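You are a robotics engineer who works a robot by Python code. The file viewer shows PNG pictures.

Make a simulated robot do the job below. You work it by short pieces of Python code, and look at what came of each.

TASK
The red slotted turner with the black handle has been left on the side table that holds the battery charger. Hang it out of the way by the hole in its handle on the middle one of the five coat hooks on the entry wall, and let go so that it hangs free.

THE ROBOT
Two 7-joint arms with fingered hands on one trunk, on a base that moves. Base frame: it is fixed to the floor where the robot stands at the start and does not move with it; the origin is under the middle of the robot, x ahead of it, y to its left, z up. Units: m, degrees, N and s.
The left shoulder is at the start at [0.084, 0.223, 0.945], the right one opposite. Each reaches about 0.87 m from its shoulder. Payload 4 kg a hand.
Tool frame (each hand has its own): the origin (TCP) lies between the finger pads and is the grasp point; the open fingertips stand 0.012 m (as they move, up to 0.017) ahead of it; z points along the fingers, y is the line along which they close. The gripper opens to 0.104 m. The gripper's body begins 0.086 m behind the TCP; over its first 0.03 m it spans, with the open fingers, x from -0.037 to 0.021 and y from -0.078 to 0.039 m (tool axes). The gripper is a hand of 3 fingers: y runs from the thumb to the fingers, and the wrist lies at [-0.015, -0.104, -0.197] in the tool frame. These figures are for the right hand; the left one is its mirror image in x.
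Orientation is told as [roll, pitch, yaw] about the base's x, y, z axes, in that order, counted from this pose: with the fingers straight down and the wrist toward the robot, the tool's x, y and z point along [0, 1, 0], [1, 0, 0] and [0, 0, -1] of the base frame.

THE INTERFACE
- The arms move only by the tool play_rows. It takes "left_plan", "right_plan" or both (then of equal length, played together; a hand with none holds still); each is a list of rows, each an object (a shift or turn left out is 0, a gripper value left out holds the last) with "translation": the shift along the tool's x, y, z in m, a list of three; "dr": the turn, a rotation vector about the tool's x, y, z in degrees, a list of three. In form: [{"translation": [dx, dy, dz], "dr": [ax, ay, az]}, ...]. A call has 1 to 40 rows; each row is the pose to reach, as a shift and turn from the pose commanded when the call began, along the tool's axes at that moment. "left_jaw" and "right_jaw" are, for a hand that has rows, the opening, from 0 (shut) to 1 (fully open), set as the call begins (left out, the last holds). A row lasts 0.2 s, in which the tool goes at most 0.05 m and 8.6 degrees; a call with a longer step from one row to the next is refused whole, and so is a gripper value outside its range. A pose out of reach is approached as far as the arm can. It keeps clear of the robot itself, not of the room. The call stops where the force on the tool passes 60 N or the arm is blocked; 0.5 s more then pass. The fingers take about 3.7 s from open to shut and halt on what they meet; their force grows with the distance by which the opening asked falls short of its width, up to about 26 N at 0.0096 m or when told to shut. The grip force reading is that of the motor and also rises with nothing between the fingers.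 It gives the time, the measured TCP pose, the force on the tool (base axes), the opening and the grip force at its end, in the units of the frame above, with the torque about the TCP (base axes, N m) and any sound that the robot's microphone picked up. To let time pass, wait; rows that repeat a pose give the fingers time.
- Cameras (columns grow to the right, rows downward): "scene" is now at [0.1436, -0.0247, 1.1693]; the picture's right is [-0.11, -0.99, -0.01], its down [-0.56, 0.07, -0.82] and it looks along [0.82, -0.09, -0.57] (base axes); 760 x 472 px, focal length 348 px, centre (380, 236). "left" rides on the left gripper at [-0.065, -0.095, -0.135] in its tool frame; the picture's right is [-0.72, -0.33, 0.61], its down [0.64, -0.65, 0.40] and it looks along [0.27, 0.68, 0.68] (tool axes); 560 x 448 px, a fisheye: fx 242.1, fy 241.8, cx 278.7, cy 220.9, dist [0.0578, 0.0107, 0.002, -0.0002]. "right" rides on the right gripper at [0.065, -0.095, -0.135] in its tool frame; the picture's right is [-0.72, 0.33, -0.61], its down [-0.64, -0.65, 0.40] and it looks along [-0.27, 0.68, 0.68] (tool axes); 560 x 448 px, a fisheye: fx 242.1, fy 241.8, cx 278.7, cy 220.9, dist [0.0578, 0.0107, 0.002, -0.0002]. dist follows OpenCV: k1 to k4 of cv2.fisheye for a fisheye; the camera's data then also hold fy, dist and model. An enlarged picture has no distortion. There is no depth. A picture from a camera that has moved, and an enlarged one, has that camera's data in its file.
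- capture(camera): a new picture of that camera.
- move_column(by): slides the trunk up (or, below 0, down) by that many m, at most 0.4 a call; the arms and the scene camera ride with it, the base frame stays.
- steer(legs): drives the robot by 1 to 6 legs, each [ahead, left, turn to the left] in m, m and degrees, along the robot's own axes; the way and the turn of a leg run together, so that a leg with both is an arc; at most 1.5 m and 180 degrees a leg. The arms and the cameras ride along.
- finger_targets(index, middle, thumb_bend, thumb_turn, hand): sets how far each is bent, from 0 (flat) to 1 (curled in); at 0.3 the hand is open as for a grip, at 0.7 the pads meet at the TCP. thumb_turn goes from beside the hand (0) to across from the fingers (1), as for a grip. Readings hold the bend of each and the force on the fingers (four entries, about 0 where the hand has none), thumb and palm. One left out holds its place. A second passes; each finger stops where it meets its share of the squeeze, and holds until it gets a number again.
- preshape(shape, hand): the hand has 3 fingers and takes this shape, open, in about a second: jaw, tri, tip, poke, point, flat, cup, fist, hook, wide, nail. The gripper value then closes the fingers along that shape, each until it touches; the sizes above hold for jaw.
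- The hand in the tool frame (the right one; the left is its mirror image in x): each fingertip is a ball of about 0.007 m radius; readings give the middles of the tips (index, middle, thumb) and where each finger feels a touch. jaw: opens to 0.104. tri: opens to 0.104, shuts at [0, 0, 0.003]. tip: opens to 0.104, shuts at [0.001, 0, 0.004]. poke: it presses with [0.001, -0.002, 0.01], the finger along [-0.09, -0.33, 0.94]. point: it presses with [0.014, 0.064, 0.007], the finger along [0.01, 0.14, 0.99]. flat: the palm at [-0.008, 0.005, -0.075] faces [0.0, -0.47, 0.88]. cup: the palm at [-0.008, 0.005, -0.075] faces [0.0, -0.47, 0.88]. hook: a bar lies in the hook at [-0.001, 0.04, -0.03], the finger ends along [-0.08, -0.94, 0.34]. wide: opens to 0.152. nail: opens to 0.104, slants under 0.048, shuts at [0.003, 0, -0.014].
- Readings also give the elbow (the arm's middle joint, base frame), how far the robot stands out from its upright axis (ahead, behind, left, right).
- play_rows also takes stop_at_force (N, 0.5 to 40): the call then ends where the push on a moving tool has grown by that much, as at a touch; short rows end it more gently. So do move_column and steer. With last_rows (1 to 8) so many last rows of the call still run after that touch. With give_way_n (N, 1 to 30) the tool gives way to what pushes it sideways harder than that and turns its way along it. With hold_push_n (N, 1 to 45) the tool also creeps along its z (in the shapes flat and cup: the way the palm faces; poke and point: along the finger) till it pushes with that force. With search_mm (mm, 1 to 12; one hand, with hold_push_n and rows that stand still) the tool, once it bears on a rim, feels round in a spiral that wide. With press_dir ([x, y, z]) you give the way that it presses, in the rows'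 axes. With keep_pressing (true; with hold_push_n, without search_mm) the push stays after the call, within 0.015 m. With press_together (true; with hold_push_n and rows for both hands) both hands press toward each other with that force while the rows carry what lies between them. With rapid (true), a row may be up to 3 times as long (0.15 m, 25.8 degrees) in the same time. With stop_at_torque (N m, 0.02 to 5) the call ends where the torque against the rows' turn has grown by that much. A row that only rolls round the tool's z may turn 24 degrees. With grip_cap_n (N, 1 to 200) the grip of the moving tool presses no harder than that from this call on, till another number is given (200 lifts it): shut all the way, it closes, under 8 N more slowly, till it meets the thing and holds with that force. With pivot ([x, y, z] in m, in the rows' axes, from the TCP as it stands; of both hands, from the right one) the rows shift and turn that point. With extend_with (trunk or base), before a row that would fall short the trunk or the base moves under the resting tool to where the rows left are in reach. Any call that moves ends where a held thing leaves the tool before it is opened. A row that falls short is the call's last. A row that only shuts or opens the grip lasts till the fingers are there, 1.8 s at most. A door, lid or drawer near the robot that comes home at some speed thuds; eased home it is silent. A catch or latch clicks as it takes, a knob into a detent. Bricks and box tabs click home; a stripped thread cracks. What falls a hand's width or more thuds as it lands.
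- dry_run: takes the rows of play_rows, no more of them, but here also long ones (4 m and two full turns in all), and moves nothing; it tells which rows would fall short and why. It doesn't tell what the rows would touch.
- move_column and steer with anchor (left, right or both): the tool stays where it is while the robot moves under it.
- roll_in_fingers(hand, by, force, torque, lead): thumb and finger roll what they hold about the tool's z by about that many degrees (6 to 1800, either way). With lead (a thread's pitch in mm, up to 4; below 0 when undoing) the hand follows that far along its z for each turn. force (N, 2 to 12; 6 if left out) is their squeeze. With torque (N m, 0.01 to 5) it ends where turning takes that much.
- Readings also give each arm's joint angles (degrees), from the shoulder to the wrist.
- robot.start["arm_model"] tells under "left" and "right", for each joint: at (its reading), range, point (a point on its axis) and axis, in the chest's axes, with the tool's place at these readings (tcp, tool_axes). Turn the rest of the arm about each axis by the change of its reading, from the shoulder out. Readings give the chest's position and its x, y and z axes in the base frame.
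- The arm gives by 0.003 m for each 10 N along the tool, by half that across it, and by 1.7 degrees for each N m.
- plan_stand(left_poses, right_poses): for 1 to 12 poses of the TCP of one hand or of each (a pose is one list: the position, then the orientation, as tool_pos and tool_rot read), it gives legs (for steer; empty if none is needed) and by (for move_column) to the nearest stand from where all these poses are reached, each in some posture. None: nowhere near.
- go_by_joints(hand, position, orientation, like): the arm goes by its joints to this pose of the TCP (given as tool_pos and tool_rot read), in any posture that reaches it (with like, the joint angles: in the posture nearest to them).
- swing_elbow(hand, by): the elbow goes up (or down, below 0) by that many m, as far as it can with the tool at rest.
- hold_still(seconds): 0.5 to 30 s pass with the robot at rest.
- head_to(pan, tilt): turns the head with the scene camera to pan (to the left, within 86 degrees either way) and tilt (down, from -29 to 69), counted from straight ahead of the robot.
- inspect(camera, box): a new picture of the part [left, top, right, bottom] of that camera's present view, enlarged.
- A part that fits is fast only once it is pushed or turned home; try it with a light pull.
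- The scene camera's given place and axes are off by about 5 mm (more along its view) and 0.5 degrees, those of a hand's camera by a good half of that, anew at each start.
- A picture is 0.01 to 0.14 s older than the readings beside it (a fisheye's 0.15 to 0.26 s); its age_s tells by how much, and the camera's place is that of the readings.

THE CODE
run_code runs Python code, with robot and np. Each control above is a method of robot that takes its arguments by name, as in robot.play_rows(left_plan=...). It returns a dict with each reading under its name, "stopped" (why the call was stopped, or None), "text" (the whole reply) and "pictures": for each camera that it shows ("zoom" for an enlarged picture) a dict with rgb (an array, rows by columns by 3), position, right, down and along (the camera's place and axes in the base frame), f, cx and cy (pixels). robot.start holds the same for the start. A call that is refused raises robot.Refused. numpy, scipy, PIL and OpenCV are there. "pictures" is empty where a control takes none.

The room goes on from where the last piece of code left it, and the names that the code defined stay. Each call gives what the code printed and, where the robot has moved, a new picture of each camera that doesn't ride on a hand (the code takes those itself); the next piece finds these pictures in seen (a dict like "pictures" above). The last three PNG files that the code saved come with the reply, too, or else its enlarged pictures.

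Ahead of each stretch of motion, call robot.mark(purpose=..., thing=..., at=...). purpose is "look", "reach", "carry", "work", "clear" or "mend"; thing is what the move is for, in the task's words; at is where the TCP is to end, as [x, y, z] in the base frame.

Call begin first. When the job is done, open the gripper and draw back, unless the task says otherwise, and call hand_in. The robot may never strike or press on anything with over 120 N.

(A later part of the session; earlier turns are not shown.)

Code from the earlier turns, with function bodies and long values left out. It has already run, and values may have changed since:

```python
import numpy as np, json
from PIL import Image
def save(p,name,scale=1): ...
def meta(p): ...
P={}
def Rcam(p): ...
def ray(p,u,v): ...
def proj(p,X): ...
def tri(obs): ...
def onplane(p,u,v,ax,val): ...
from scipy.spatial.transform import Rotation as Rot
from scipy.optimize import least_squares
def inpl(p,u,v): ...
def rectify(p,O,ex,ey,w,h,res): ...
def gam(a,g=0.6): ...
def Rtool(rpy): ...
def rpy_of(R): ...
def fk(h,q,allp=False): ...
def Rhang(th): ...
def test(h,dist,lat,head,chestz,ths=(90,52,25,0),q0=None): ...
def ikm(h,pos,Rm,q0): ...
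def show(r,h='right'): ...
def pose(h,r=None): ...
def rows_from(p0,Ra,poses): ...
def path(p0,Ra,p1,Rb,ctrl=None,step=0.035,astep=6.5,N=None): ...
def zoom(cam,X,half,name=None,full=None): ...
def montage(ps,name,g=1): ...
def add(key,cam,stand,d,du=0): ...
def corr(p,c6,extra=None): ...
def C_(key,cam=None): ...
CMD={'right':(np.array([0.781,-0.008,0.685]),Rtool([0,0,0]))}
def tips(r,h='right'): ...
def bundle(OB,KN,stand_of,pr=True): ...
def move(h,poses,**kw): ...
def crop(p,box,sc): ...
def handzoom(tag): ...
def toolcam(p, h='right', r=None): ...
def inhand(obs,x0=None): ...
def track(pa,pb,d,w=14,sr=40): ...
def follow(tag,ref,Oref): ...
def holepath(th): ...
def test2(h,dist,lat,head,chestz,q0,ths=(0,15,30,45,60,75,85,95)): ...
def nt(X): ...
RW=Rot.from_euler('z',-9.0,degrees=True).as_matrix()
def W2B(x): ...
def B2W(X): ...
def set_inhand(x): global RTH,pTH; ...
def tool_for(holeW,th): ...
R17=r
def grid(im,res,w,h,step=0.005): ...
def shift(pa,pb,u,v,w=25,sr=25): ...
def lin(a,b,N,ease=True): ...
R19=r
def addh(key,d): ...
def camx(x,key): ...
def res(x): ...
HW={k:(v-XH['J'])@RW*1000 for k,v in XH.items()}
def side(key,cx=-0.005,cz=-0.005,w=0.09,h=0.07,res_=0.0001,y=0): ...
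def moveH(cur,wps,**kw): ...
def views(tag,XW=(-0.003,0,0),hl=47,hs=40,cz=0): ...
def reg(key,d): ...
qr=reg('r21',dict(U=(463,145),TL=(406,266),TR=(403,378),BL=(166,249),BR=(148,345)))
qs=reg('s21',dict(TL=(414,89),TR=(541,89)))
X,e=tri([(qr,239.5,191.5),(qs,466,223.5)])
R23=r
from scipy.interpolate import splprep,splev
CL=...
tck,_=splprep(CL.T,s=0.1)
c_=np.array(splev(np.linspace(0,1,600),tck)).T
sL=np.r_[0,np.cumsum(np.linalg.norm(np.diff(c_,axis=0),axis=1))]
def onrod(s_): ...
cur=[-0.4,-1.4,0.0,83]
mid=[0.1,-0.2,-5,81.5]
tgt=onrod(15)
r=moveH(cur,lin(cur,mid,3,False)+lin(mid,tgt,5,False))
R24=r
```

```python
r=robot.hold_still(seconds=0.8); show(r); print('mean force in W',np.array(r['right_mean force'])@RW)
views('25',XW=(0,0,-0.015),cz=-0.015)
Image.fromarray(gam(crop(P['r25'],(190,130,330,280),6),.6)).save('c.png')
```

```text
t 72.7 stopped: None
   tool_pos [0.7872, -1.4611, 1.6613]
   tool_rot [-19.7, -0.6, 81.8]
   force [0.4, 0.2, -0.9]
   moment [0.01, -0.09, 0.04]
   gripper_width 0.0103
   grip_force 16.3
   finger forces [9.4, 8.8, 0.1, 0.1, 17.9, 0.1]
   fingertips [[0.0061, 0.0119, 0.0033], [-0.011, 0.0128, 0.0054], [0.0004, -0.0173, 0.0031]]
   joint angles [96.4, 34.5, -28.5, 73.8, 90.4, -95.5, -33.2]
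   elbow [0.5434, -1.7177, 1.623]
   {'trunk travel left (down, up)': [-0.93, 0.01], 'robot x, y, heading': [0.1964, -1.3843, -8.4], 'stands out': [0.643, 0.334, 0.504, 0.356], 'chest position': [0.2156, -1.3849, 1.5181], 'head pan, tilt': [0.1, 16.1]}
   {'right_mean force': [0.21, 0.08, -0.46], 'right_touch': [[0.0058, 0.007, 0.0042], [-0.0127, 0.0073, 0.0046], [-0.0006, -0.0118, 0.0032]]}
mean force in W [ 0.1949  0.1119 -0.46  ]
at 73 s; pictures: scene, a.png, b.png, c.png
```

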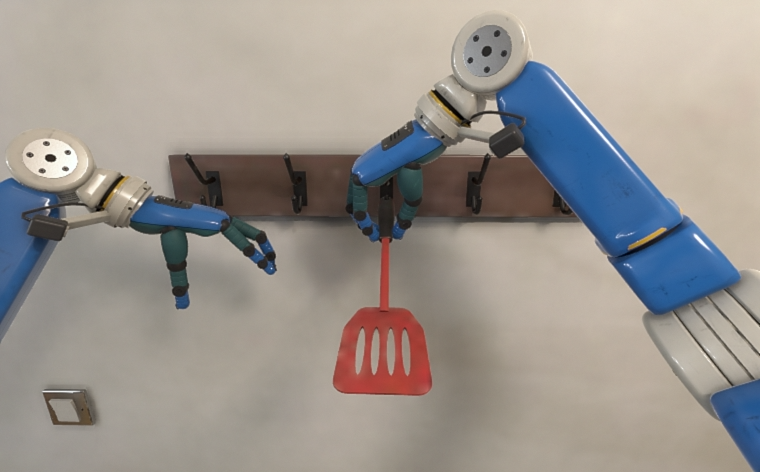

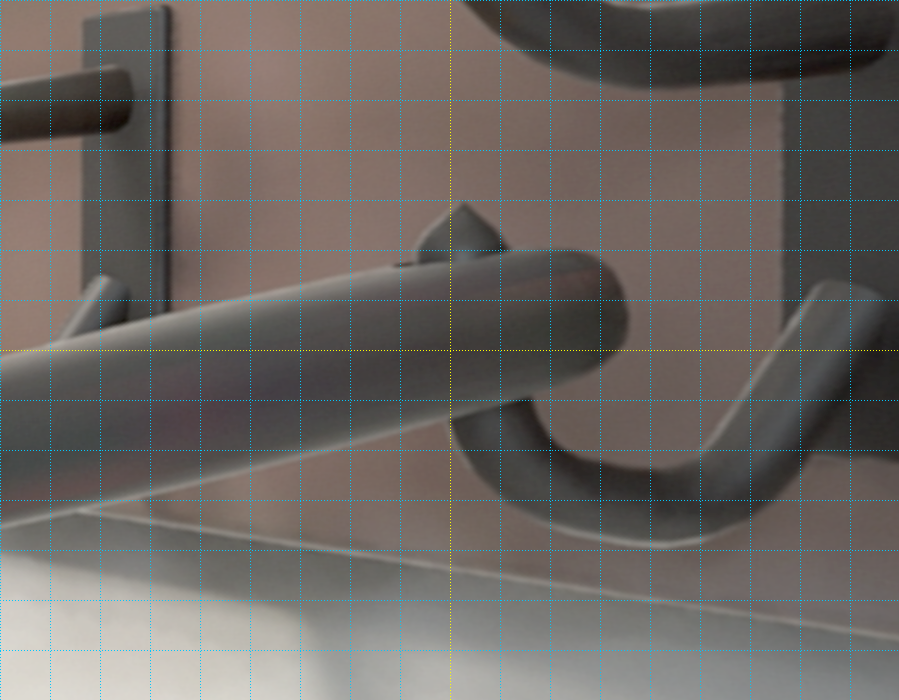

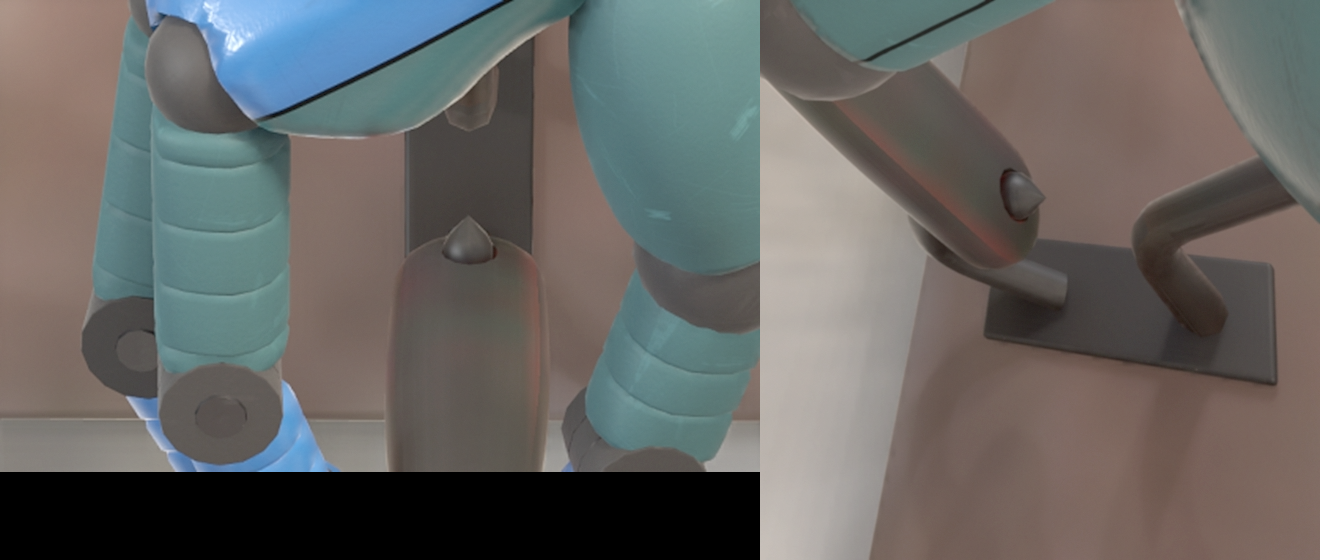

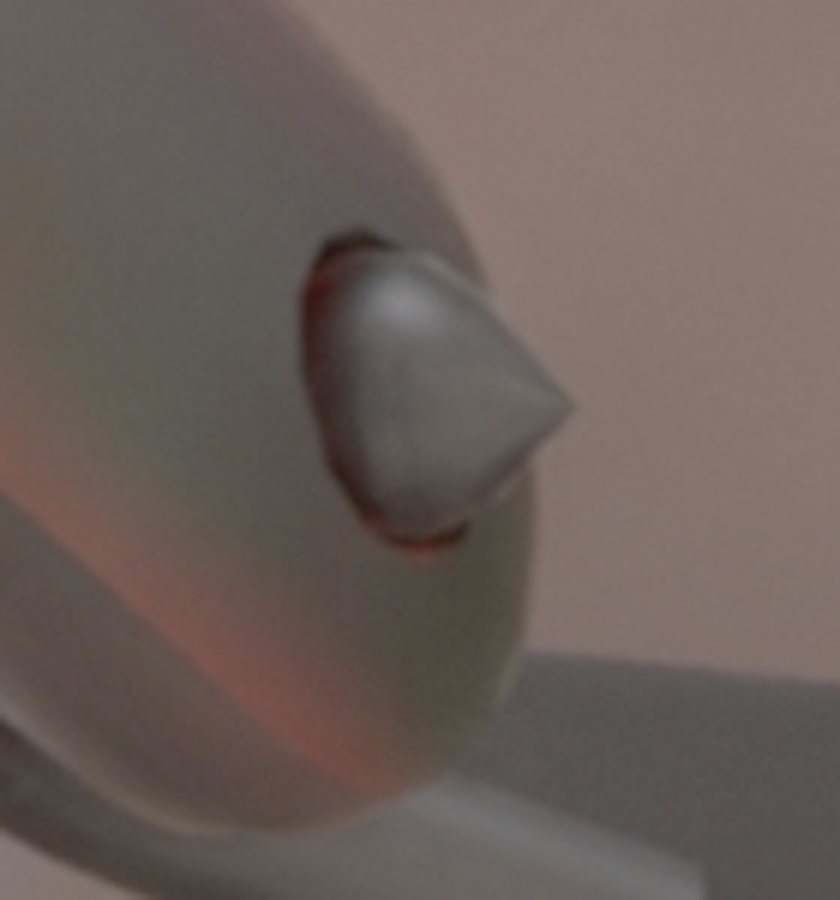

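```python
def step(cur,wps,tag,**kw):
    tgt=wps[-1]
    robot.mark(purpose='carry',thing='red slotted turner',at=tool_for(np.array(tgt[:3])/1000,tgt[3])[0].tolist())
    r=moveH(cur,list(wps)+[wps[-1]]*3,**kw)
    if 'right_mean force' in r: print('contact force in W',np.array(r['right_mean force'])@RW+[0,0,0.78],'moment',np.array(r['right_moment'])@RW)
    views(tag,XW=(0,0,-0.015),cz=-0.015); return r
def off(w,d):  # shift by d mm along the handle, toward its end
    w=np.array(w,float); a=np.radians(w[3]); return w+[d*np.sin(a),0,d*np.cos(a),0]
cur=onrod(15); tgt=off(onrod(15.5),0.9)
R26=step(cur,lin(cur,tgt,2,False),'26'); NOM=tgt
```

```text
orientation off by [-0.07 -0.06 -0.44]
t 74.2 stopped: None
   tool_pos [0.7885, -1.4625, 1.6593]
   tool_rot [-20.5, -0.8, 82.4]
   force [-1.7, 0.8, -1.5]
   moment [-0.02, -0.08, 0.06]
   gripper_width 0.0103
   grip_force 16.1
   finger forces [9.4, 8.8, 0.0, 0.0, 17.9, 0.0]
   fingertips [[0.0061, 0.0119, 0.0033], [-0.011, 0.0128, 0.0054], [0.0008, -0.0156, 0.0036]]
   joint angles [95.8, 34.7, -28.4, 74.4, 90.2, -95.1, -34.1]
   elbow [0.5473, -1.7187, 1.615]
   {"right joints allow a turn about the tool's z of": [190.0, -40.0], 'trunk travel left (down, up)': [-0.93, 0.01], 'robot x, y, heading': [0.1964, -1.3843, -8.4], 'stands out': [0.642, 0.334, 0.504, 0.358], 'chest position': [0.215, -1.3848, 1.5181], 'head pan, tilt': [0.1, 16.1]}
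   {'right_touch': [[0.0062, 0.006, 0.0046], [-0.011, 0.0084, 0.0055], [-0.0001, -0.0125, 0.0032]], "right joints allow a turn about the tool's z of": [190.0, -40.0]}
at 74 s; pictures: scene, a.png, b.png, c.png
```

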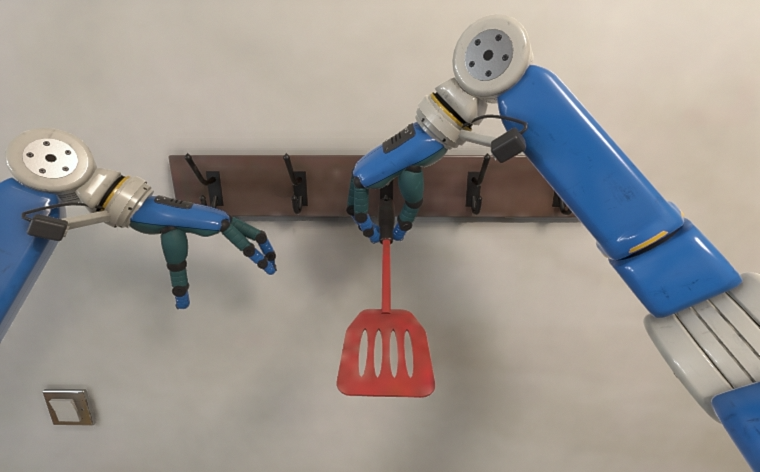

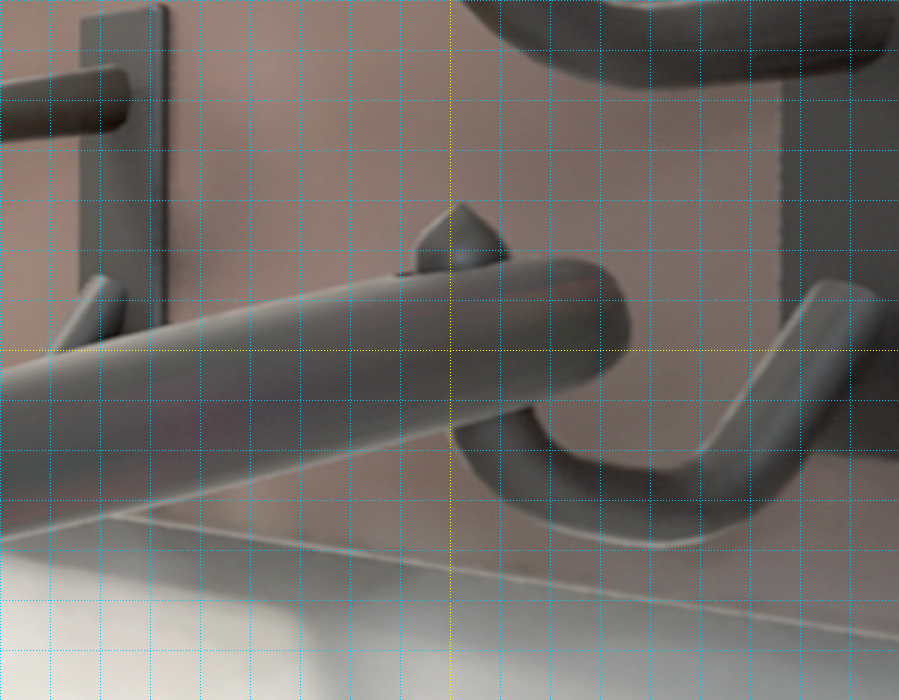

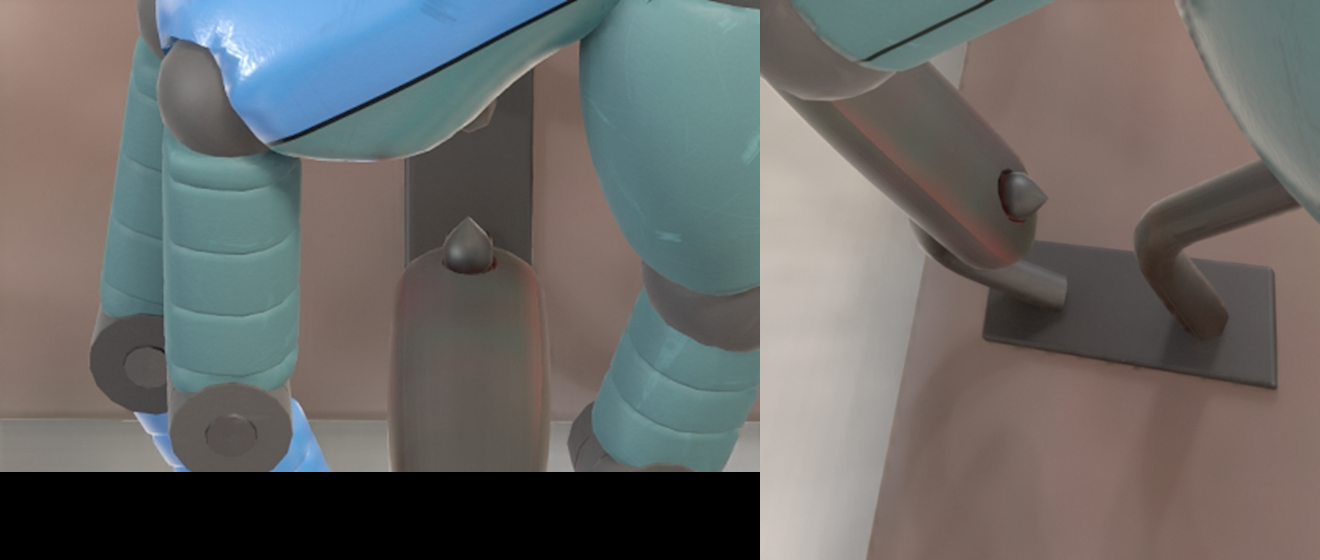

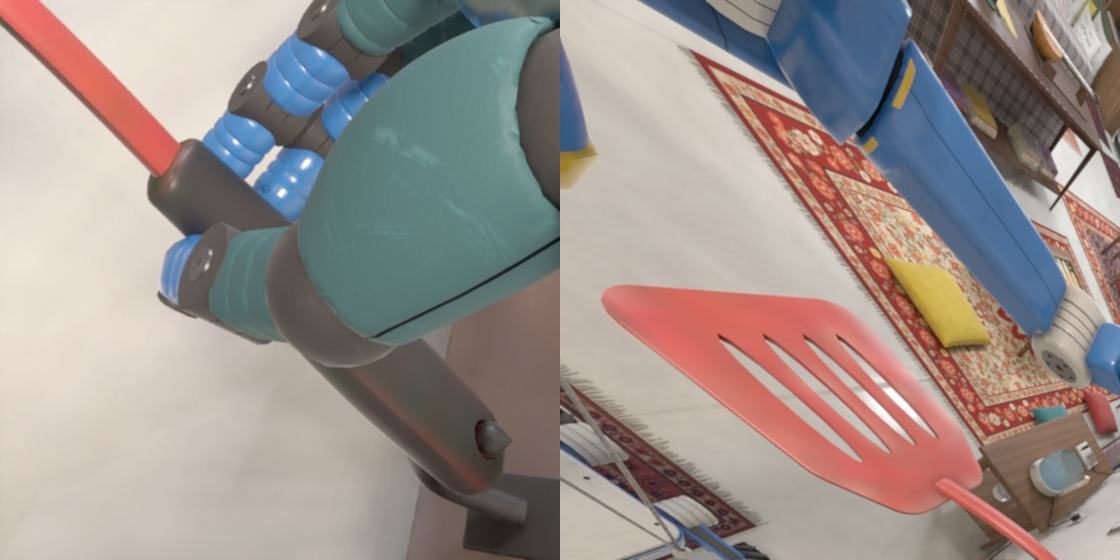

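```python
O26={'r26n':dict(hole=(487.5,439),nF=(181,145),nN=(159,177)),'r26b':dict(s1L=(273,334),s1R=(379,440),s4L=(157,336),s4R=(303,465),sJ=(377,484))}
x26=inhand(O26)
set_inhand(np.r_[np.radians([1.0,4.3,1.0]),-0.0946,-0.0006,0.0090])
def moveH(cur,wps,hold=0,fix=False,**kw):
    _,Ra=pose('right'); p0=W2B(np.array(cur[:3])/1000)-Ra@pTH
    err=Rot.from_matrix(Ra@tool_for([0,0,0],cur[3])[1].T).as_rotvec(); print('orientation off by',np.degrees(RW.T@err).round(2))
    poses=[]; K=len(wps)
    for i,w in enumerate(wps):
        R=Rot.from_rotvec(err*(1-(i+1)/K if fix else 1)).as_matrix()@tool_for([0,0,0],w[3])[1]
        poses.append((W2B(np.array(w[:3])/1000)-R@pTH,R))
    r=robot.play_rows(right_plan=rows_from(p0,Ra,poses+[poses[-1]]*hold),**kw); show(r); CMD['right']=pose('right',r); return r
def step(cur,wps,tag,hold=3,**kw):
    tgt=wps[-1]
    robot.mark(purpose='carry',thing='red slotted turner',at=tool_for(np.array(tgt[:3])/1000,tgt[3])[0].tolist())
    r=moveH(cur,list(wps),hold=hold,**kw)
    p,R=pose('right',r); RH=RW.T@R@RTH; print('hole by arm',(B2W(p+R@pTH)*1000).round(1),'theta',np.degrees(np.arctan2(-RH[2,2],RH[0,2])).round(1),'asked',np.round(tgt,1))
    if 'right_mean force' in r:
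        F=np.array(r['right_mean force'])@RW+[0,0,0.78]; print('contact force in W',F,'in H (x to blade, z along hole)',F@RH,'moment',np.array(r['right_moment'])@RW)
    views(tag,XW=(0,0,-0.015),cz=-0.015); return r
p,R=pose('right'); print('hole by arm',(B2W(p+R@pTH)*1000).round(1))
cur=off(onrod(13.4),0.45); cur[3]=76.5
wps=[]
for i in range(1,6):
    w=onrod(13.4+(19-13.4)*i/5); w[3]=min(w[3],76.5-0.6*i); wps.append(off(w,0.45*max(0,1-i/2)))
R27=step(cur,wps,'27')
```

```text
rot [0.4367 3.5674 0.8606] hole [-0.0946 -0.0005  0.008 ] rms 1.4070459948848344
hole by arm [  6.2   0.8 -15.8]
orientation off by [ 0.17 -0.69  0.14]
t 75.8 stopped: None
   tool_pos [0.7921, -1.4625, 1.6458]
   tool_rot [-25.3, -0.7, 82.4]
   force [1.2, -0.7, -0.1]
   moment [0.0, -0.04, 0.04]
   gripper_width 0.0104
   grip_force 16.1
   finger forces [9.4, 8.7, 0.0, 0.1, 17.8, 0.0]
   fingertips [[0.0061, 0.0119, 0.0033], [-0.011, 0.0128, 0.0054], [0.0008, -0.0156, 0.0036]]
   joint angles [92.6, 36.2, -28.5, 81.1, 87.3, -91.9, -33.9]
   elbow [0.5436, -1.7325, 1.6043]
   {"right joints allow a turn about the tool's z of": [210.0, -60.0], 'trunk travel left (down, up)': [-0.93, 0.01], 'robot x, y, heading': [0.1964, -1.3843, -8.4], 'stands out': [0.643, 0.334, 0.504, 0.371], 'chest position': [0.2155, -1.3857, 1.5178], 'head pan, tilt': [0.1, 16.1]}
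   {'right_mean force': [0.95, 0.15, -0.39], 'right_touch': [[0.0052, 0.0071, 0.0039], [-0.0114, 0.0079, 0.0051], [-0.0008, -0.0122, 0.003]], "right joints allow a turn about the tool's z of": [210.0, -60.0]}
hole by arm [  7.8   1.3 -21.6] theta 71.0 asked [  2.6   0.  -19.5  71.5]
contact force in W [0.9148 0.2968 0.39  ] in H (x to blade, z along hole) [-0.9921  0.2965 -0.0701] moment [ 0.0063 -0.0395  0.04  ]
at 76 s; pictures: scene, a.png, b.png, c.png
```

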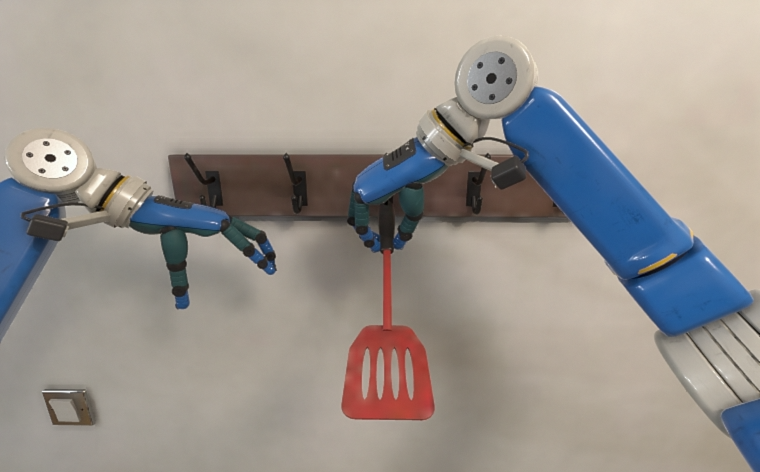

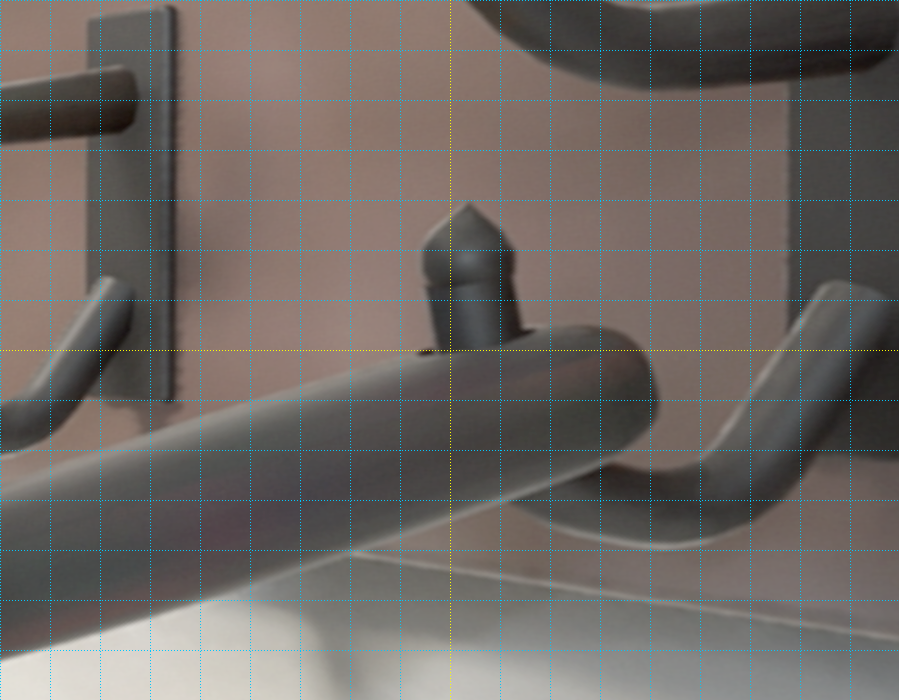

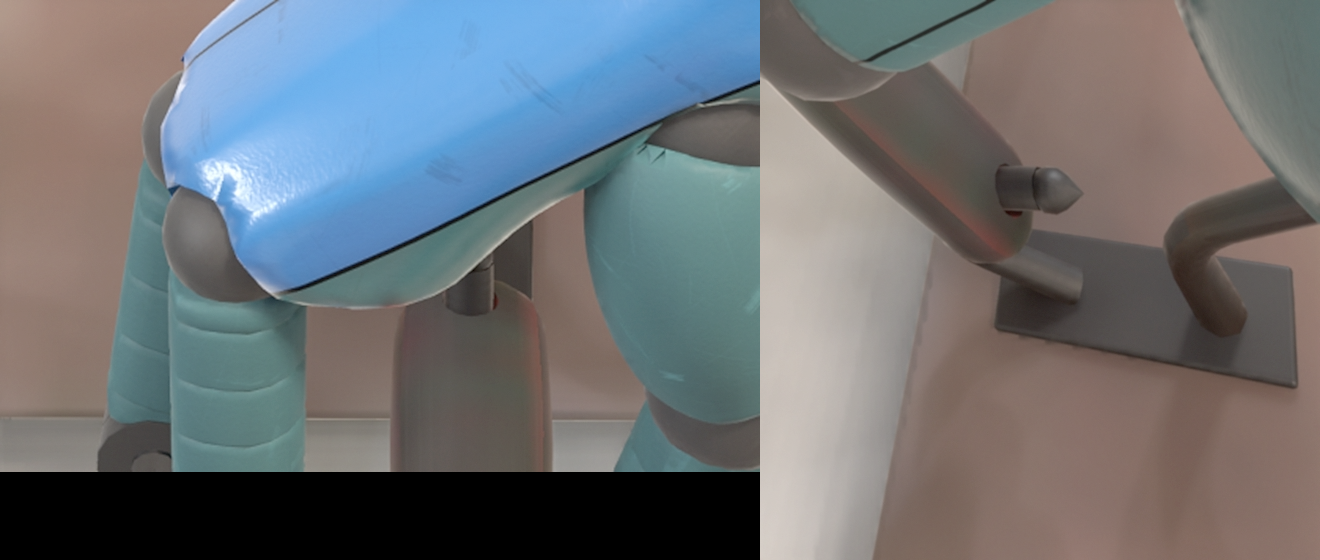

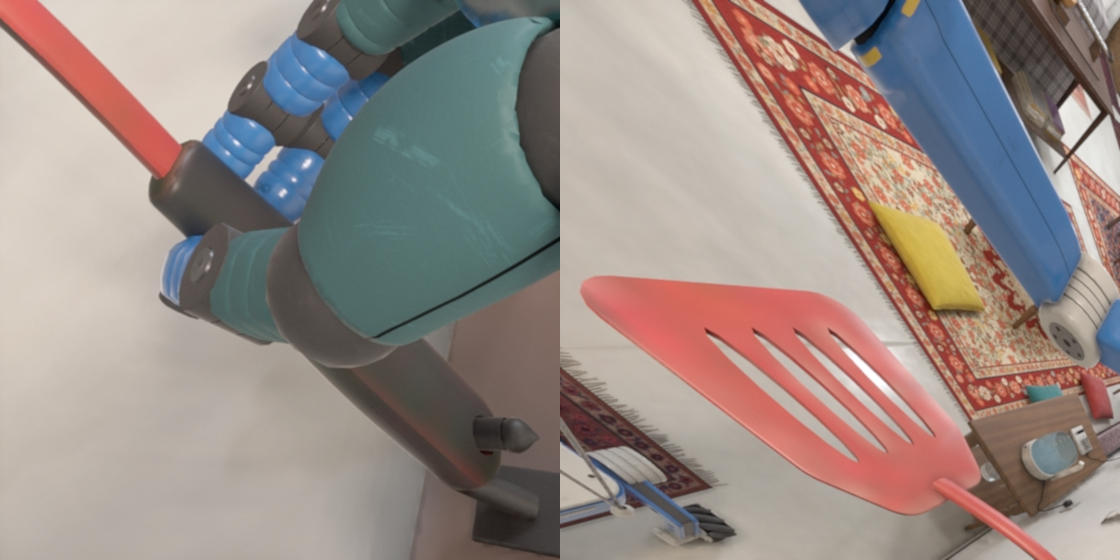

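```python
set_inhand(np.r_[np.radians([1.0,4.9,0.7]),-0.0946,-0.0003,0.0100])
def along(s0,th0,s1,N,d0=0,d1=0,dth=0):
    a=onrod(s0); e=th0-a[3]; out=[]
    for i in range(N+1):
        u=i/N; u=0.5*u+0.5*(3*u*u-2*u**3); w=onrod(s0+(s1-s0)*u); w[3]+=e*(1-u)+dth*u; out.append(off(w,d0+(d1-d0)*min(1,3*u)))
    return out[0],out[1:]
cur,wps=along(21,71.6,27,11,d0=-0.3,d1=0,dth=3)
print(robot.dry_run(right_plan=rows_from(*tool_for(cur[:3]/1000,cur[3]),[tool_for(w[:3]/1000,w[3]) for w in along(21,71.6,39,20)[1]]))['text'])
R28=step(cur,wps,'28')
```

```text
every row is in reach
right fingertips at the last pose, as now bent (base frame): [[0.893, -1.466, 1.564], [0.893, -1.465, 1.581], [0.888, -1.494, 1.57]]
orientation off by [0.05 0.01 0.37]
t 78.4 stopped: stopped in row 12 (right hand): the held thing left the tool; the commanded pose is now the measured one
   tool_pos [0.8124, -1.4676, 1.6039]
   tool_rot [-52.5, -0.3, 82.5]
   force [-0.6, -0.7, 0.2]
   moment [0.01, 0.02, -0.03]
   gripper_width 0.0
   grip_force 2.4
   finger forces [0.0, 0.1, 0.0, 0.1, 0.0, 0.0]
   fingertips [[0.0063, 0.008, 0.0048], [-0.011, 0.0052, 0.0035], [-0.0001, -0.0065, 0.0033]]
   joint angles [79.6, 42.4, -31.9, 105.0, 66.6, -73.8, -36.1]
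   elbow [0.5298, -1.7819, 1.5422]
   {"right joints allow a turn about the tool's z of": [160.0, -160.0], 'trunk travel left (down, up)': [-0.932, 0.008], 'robot x, y, heading': [0.1965, -1.3843, -8.3], 'stands out': [0.646, 0.334, 0.504, 0.419], 'chest position': [0.2135, -1.3854, 1.5184], 'head pan, tilt': [0.1, 16.1], 'stopped in row 12 (right hand)': 'the held thing left the tool; the commanded pose is now the measured one'}
   {"right joints allow a turn about the tool's z of": [160.0, -160.0]}
hole by arm [  7.2  -0.7 -25.3] theta 44.4 asked [  6.7   0.  -25.9  44.8]
at 78 s; pictures: scene, a.png, b.png, c.png
```

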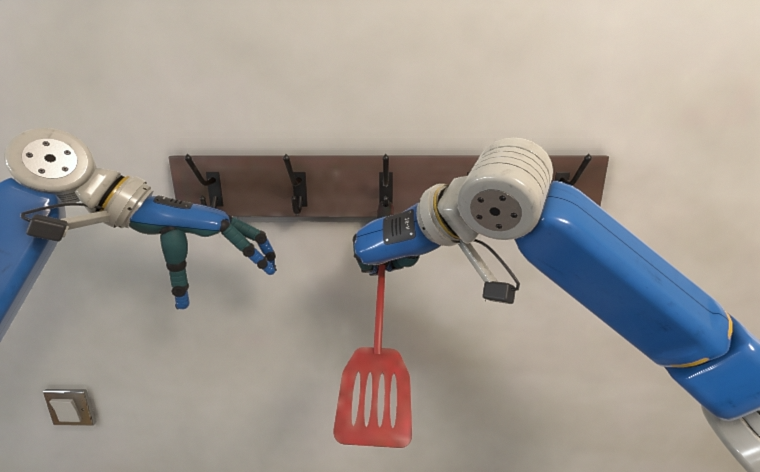

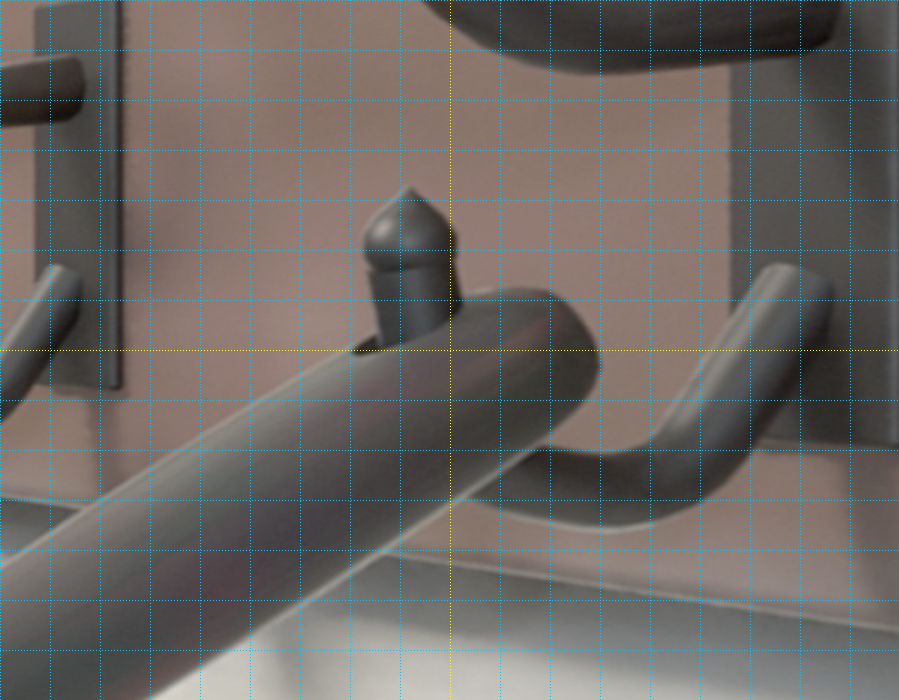

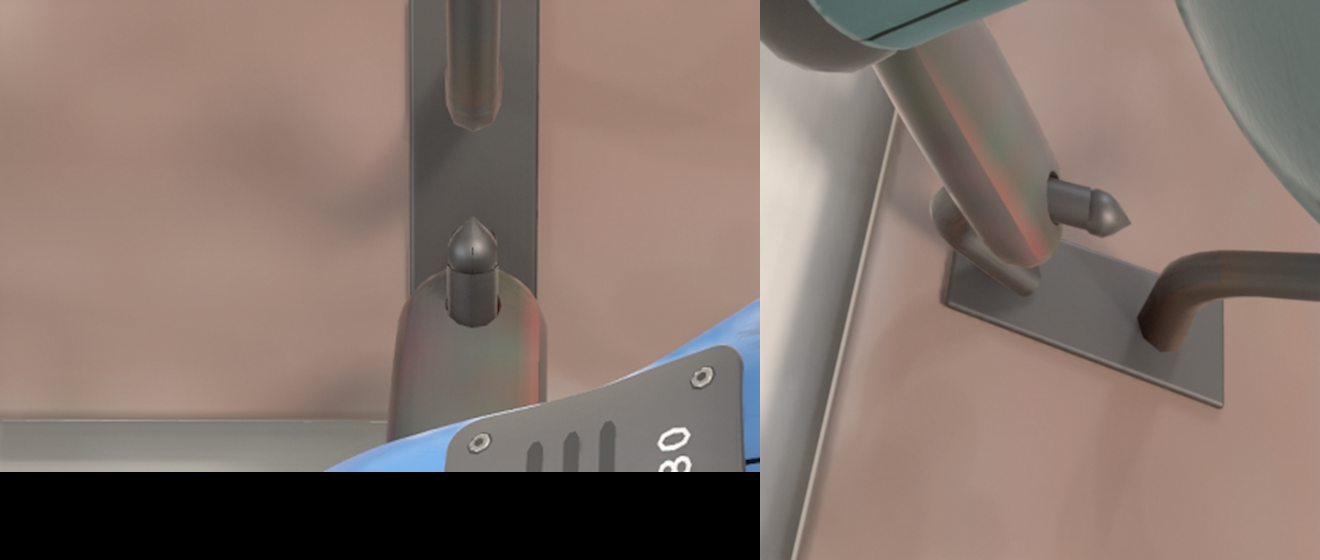

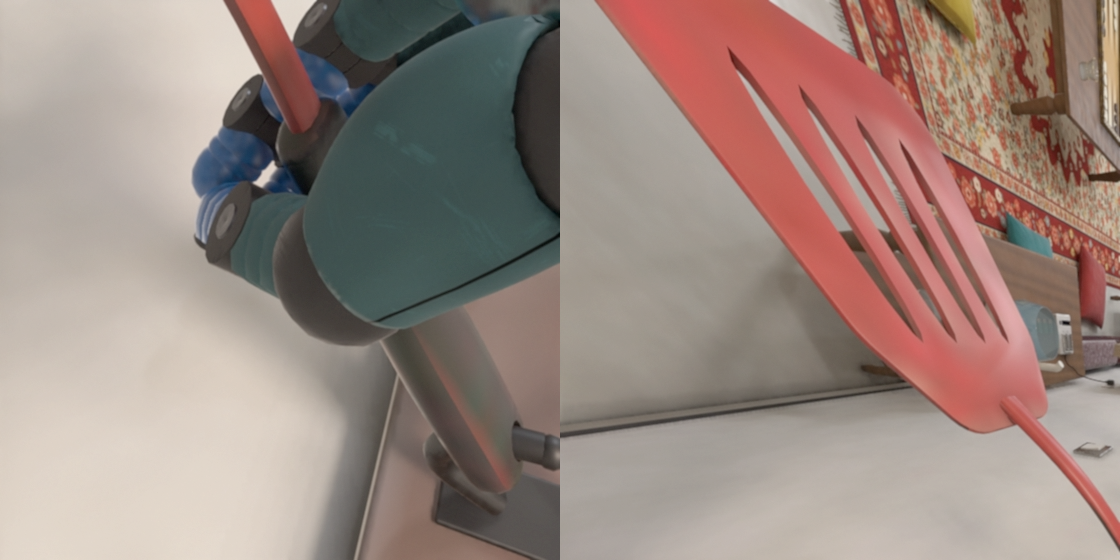

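```python
r=robot.hold_still(seconds=0.6); show(r); R29=r
for nm_,rr in(('17',R17),('19',R19),('23',R23),('24',R24),('26',R26),('27',R27),('28',R28),('29',R29)):
    print(nm_,rr['chest position'],np.round(rr['chest axes'][2],4),rr['left_tool_pos'],rr['left_tool_rot'],rr['left_joint angles'],rr['right_tool_pos'],rr['robot x, y, heading'])
views('29',XW=(0,0,-0.015),cz=-0.015)
p=zoom('left',W2B([-0.06,0,-0.06]),80,'l29w'); montage([grid(gam(rectify(C_(p),W2B([-0.05,0,-0.05]),RW[:,0],[0,0,-1],0.22,0.18,0.00025),.7),0.00025,0.22,0.18,0.01),P['r29n']],'c.png')
```

```text
t 79.0 stopped: None
   tool_pos [0.8149, -1.4673, 1.6024]
   tool_rot [-52.4, -0.3, 82.5]
   force [-0.1, -0.5, 0.2]
   moment [-0.02, -0.01, -0.02]
   gripper_width 0.0
   grip_force 13.5
   finger forces [0.2, 0.0, 0.0, 0.0, 0.3, 0.0]
   fingertips [[0.0069, 0.0041, 0.004], [-0.0104, 0.0023, 0.003], [0.0003, -0.0028, 0.0016]]
   joint angles [79.5, 42.5, -31.9, 105.1, 66.6, -73.8, -36.1]
   elbow [0.5254, -1.7806, 1.5402]
   {'trunk travel left (down, up)': [-0.932, 0.008], 'robot x, y, heading': [0.1964, -1.3843, -8.4], 'stands out': [0.647, 0.334, 0.504, 0.42], 'chest position': [0.2149, -1.3856, 1.5187], 'head pan, tilt': [0.1, 16.1]}
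   {'right_mean force': [-0.07, -0.04, 0.04]}
17 [0.2154, -1.3853, 1.5181] [ 0.0135 -0.0011  0.9999] [0.8197, -1.2514, 1.5879] [0.2, -16.8, -77.0] [64.6, 53.6, -4.3, 83.3, 100.2, -97.0, -26.2] [0.7284, -1.4567, 1.6981] [0.1964, -1.3843, -8.4]
19 [0.2157, -1.3851, 1.5181] [ 0.0137 -0.0009  0.9999] [0.8199, -1.2514, 1.5876] [0.2, -16.8, -77.0] [64.6, 53.6, -4.3, 83.3, 100.2, -97.0, -26.2] [0.7643, -1.4572, 1.6946] [0.1964, -1.3843, -8.3]
23 [0.2157, -1.3851, 1.5181] [ 0.0137 -0.0009  0.9999] [0.8198, -1.2514, 1.5876] [0.2, -16.8, -77.0] [64.6, 53.6, -4.3, 83.3, 100.2, -97.0, -26.2] [0.7845, -1.4628, 1.6857] [0.1964, -1.3843, -8.4]
24 [0.2159, -1.3848, 1.5181] [ 0.0139 -0.0007  0.9999] [0.8201, -1.2512, 1.5874] [0.2, -16.8, -77.0] [64.6, 53.6, -4.3, 83.3, 100.1, -97.0, -26.2] [0.7874, -1.4616, 1.6608] [0.1964, -1.3843, -8.3]
26 [0.215, -1.3848, 1.5181] [ 0.0132 -0.0007  0.9999] [0.8193, -1.2513, 1.5878] [0.2, -16.8, -77.0] [64.6, 53.6, -4.4, 83.3, 100.1, -97.0, -26.2] [0.7885, -1.4625, 1.6593] [0.1964, -1.3843, -8.4]
27 [0.2155, -1.3857, 1.5178] [ 0.0141 -0.0008  0.9999] [0.8202, -1.2512, 1.5874] [0.2, -16.8, -77.0] [64.6, 53.6, -4.3, 83.4, 100.2, -97.0, -26.2] [0.7921, -1.4625, 1.6458] [0.1964, -1.3843, -8.4]
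28 [0.2135, -1.3854, 1.5184] [ 0.0122 -0.0011  0.9999] [0.8173, -1.2523, 1.5879] [0.4, -16.8, -77.1] [64.5, 53.6, -4.3, 83.4, 100.2, -97.0, -26.2] [0.8124, -1.4676, 1.6039] [0.1965, -1.3843, -8.3]
29 [0.2149, -1.3856, 1.5187] [ 0.0135 -0.0011  0.9999] [0.8181, -1.2524, 1.586] [0.3, -16.7, -76.9] [64.3, 53.6, -4.2, 83.7, 100.2, -96.9, -26.1] [0.8149, -1.4673, 1.6024] [0.1964, -1.3843, -8.4]
at 79 s; pictures: scene, a.png, b.png, c.png
```

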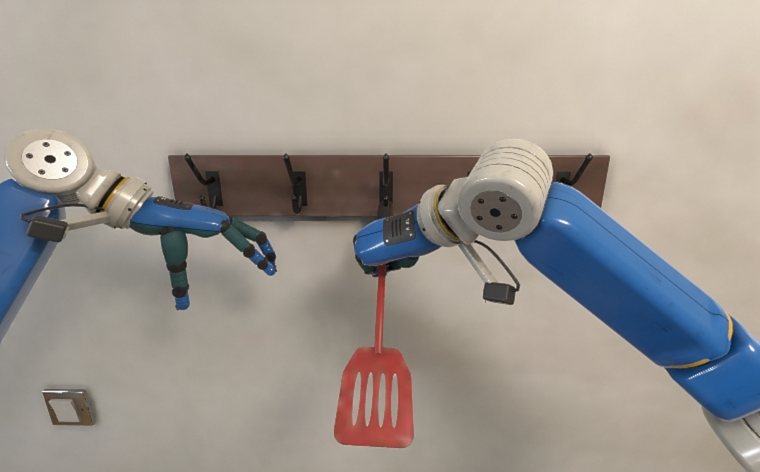

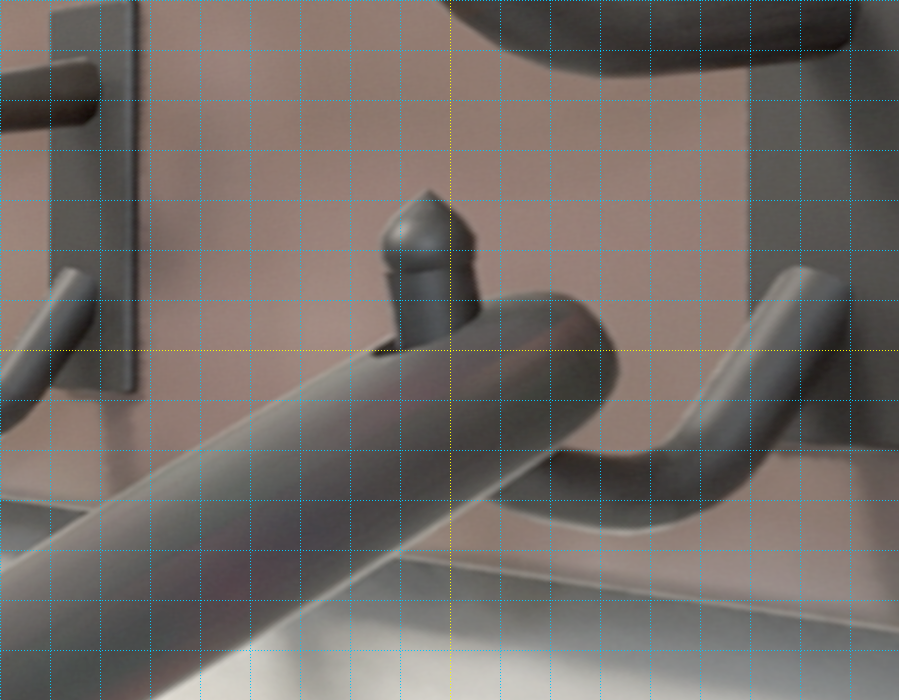

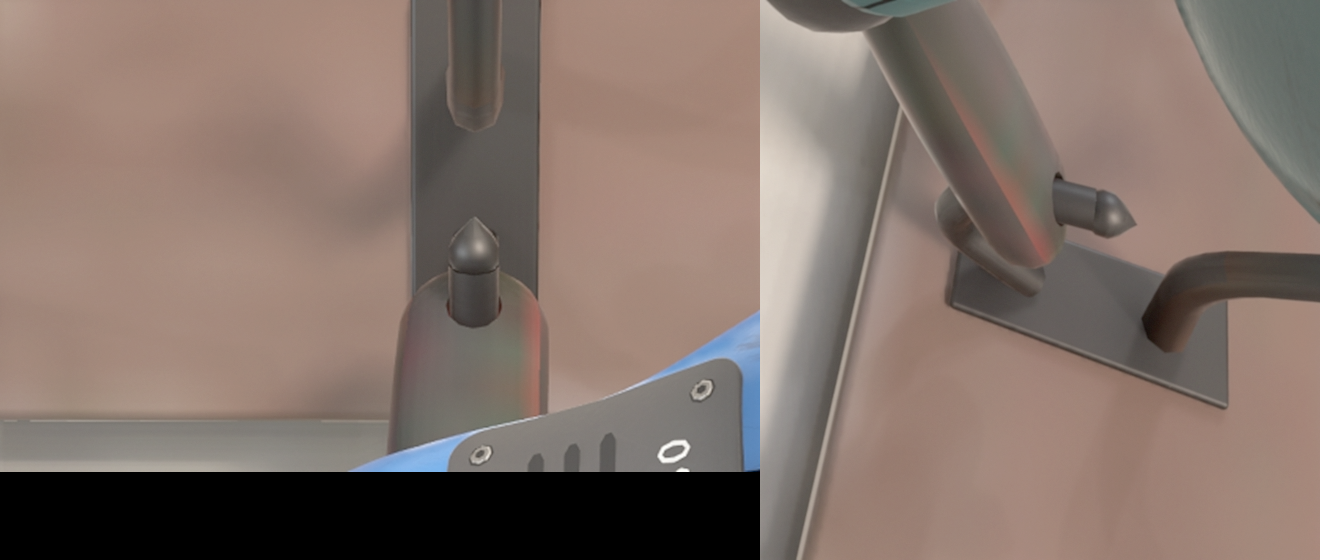

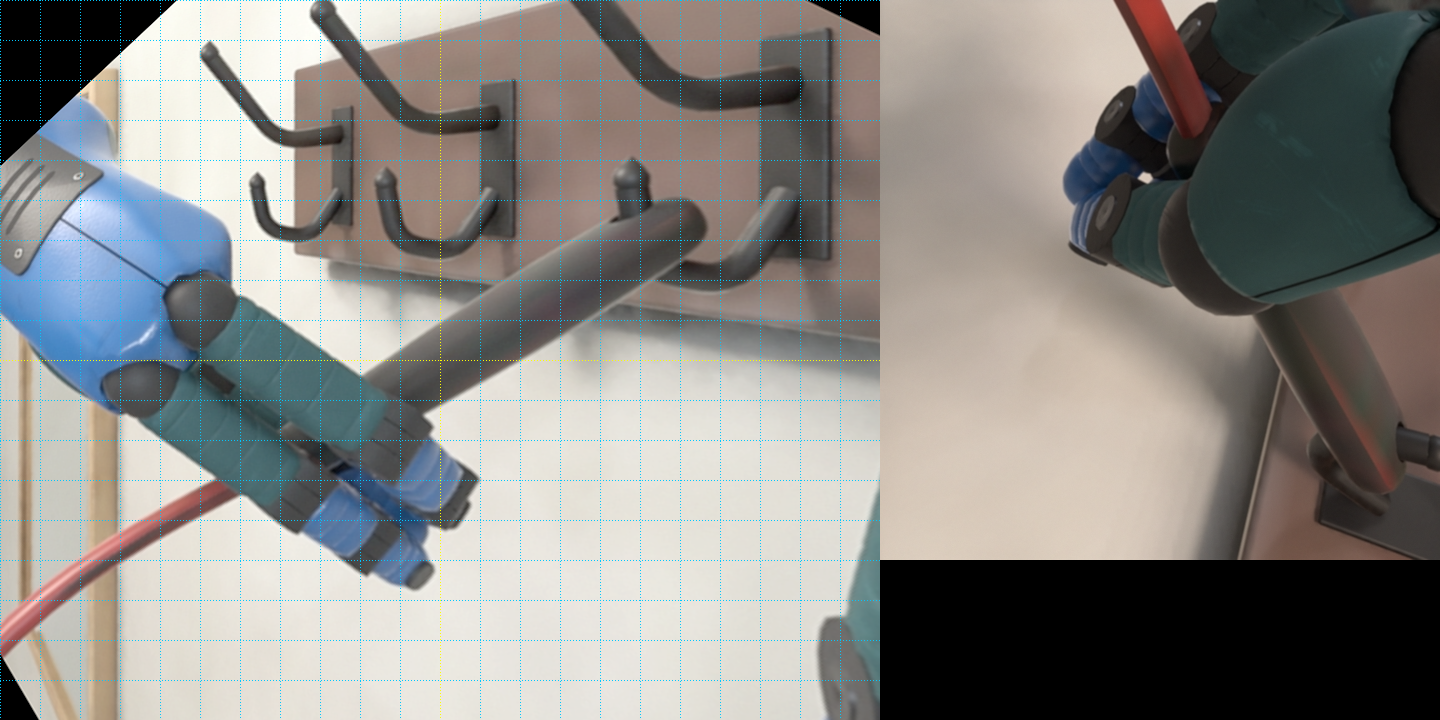

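```python
HC=np.array([0.009,0.0,-0.022])   # hole as the arm's readings place it
Cg=np.array([-0.002,-0.002,-0.035])
p,R=pose('right'); d=B2W(p+R@Cg)-HC; print(d,np.linalg.norm(d),np.degrees(np.arctan2(-d[0],-d[2])))
Rbase=RW.T@R
def cage(thv,sw,tht,rho=0.1,hc=HC):
    ax=Rhang(thv)[:,2]; S_=Rot.from_rotvec(ax*np.radians(sw)).as_matrix(); Sh=Rot.from_rotvec(ax*np.radians(sw*0.5)).as_matrix()
    Rw=Sh@Rot.from_euler('y',tht,degrees=True).as_matrix()@Rbase
    c=hc+S_@(Rhang(thv)[:,0]*rho); Rb_=RW@Rw
    return W2B(c)-Rb_@Cg,Rb_
def blend(p0,Ra,poses,K):
    out=[]
    for i,(p_,R_) in enumerate(poses[1:]):
        w=max(0,1-(i+1)/K); out.append((p_+w*(p0-poses[0][0]),Rot.from_rotvec(w*Rot.from_matrix(Ra@poses[0][1].T).as_rotvec()).as_matrix()@R_))
    return out
rho=float(np.linalg.norm(d)); th0=float(np.degrees(np.arctan2(-d[0],-d[2])))
N=16; ps=[cage(th0+(56-th0)*min(1,i/4)-3*i/N,20*np.sin(2*np.pi*i/N),0,rho-0.005*min(1,i/4)) for i in range(N+1)]
ps=blend(p,R,ps,3)
for a_,b_ in ps[1::2]: print(B2W(a_),rpy_of(b_).round(1))
CMD['right']=(p,R); print(robot.dry_run(right_plan=rows_from(p,R,ps))['text'])
robot.mark(purpose='mend',thing='red slotted turner',at=ps[-1][0].tolist())
r=move('right',ps+[ps[-1]]*2,stop_at_force=6); R30=r
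def views2(tag):
    views(tag,XW=(0,0,-0.015),cz=-0.015)
    p=zoom('left',W2B([-0.05,0,-0.07]),80,'l'+tag+'w'); montage([grid(gam(rectify(C_(p),W2B([-0.04,0,-0.06]),RW[:,0],[0,0,-1],0.22,0.2,0.00028),.7),0.00028,0.22,0.2,0.01),P['r'+tag+'n']],'c.png')
views2('30')
```

```text
[-0.0957 -0.0039 -0.0465] 0.10650136488542326 64.10759537646526
[-0.0514  0.0255 -0.0957] [-52.3  -3.9  76.4]
[-0.0426  0.036  -0.0991] [-52.1  -6.   74.3]
[-0.0448  0.0266 -0.1014] [-52.3  -4.4  76.7]
[-0.0472  0.0028 -0.1039] [-52.4  -0.3  82.5]
[-0.0446 -0.021  -0.1028] [-52.1   3.8  88.2]
[-0.042  -0.0306 -0.1017] [-51.8   5.6  90.6]
[-0.0439 -0.0211 -0.1039] [-52.1   3.9  88.2]
[-0.0456  0.0028 -0.106 ] [-52.4  -0.3  82.5]
every row is in reach
right fingertips at the last pose, as now bent (base frame): [[0.83, -1.462, 1.58], [0.84, -1.465, 1.595], [0.832, -1.468, 1.587]]
t 85.7 stopped: None
   tool_pos [0.8302, -1.4657, 1.5887]
   tool_rot [-52.5, -0.3, 82.5]
   force [-0.2, -0.6, 0.1]
   moment [0.01, 0.03, 0.0]
   gripper_width 0.0
   grip_force 3.2
   finger forces [0.0, 0.0, 0.0, 0.0, 0.0, 0.1]
   fingertips [[0.0061, 0.005, 0.0041], [-0.0107, 0.003, 0.0041], [-0.0008, -0.0033, 0.0021]]
   joint angles [78.4, 41.7, -33.3, 103.4, 65.4, -71.6, -37.5]
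   elbow [0.527, -1.7801, 1.5334]
   {"right joints allow a turn about the tool's z of": [160.0, -160.0], 'trunk travel left (down, up)': [-0.932, 0.008], 'robot x, y, heading': [0.1964, -1.3843, -8.4], 'stands out': [0.662, 0.334, 0.504, 0.417], 'chest position': [0.2149, -1.3854, 1.5187], 'head pan, tilt': [0.1, 16.1]}
   {'right_mean force': [0.29, 0.0, -0.4], "right joints allow a turn about the tool's z of": [160.0, -160.0]}
at 86 s; pictures: scene, a.png, b.png, c.png
```

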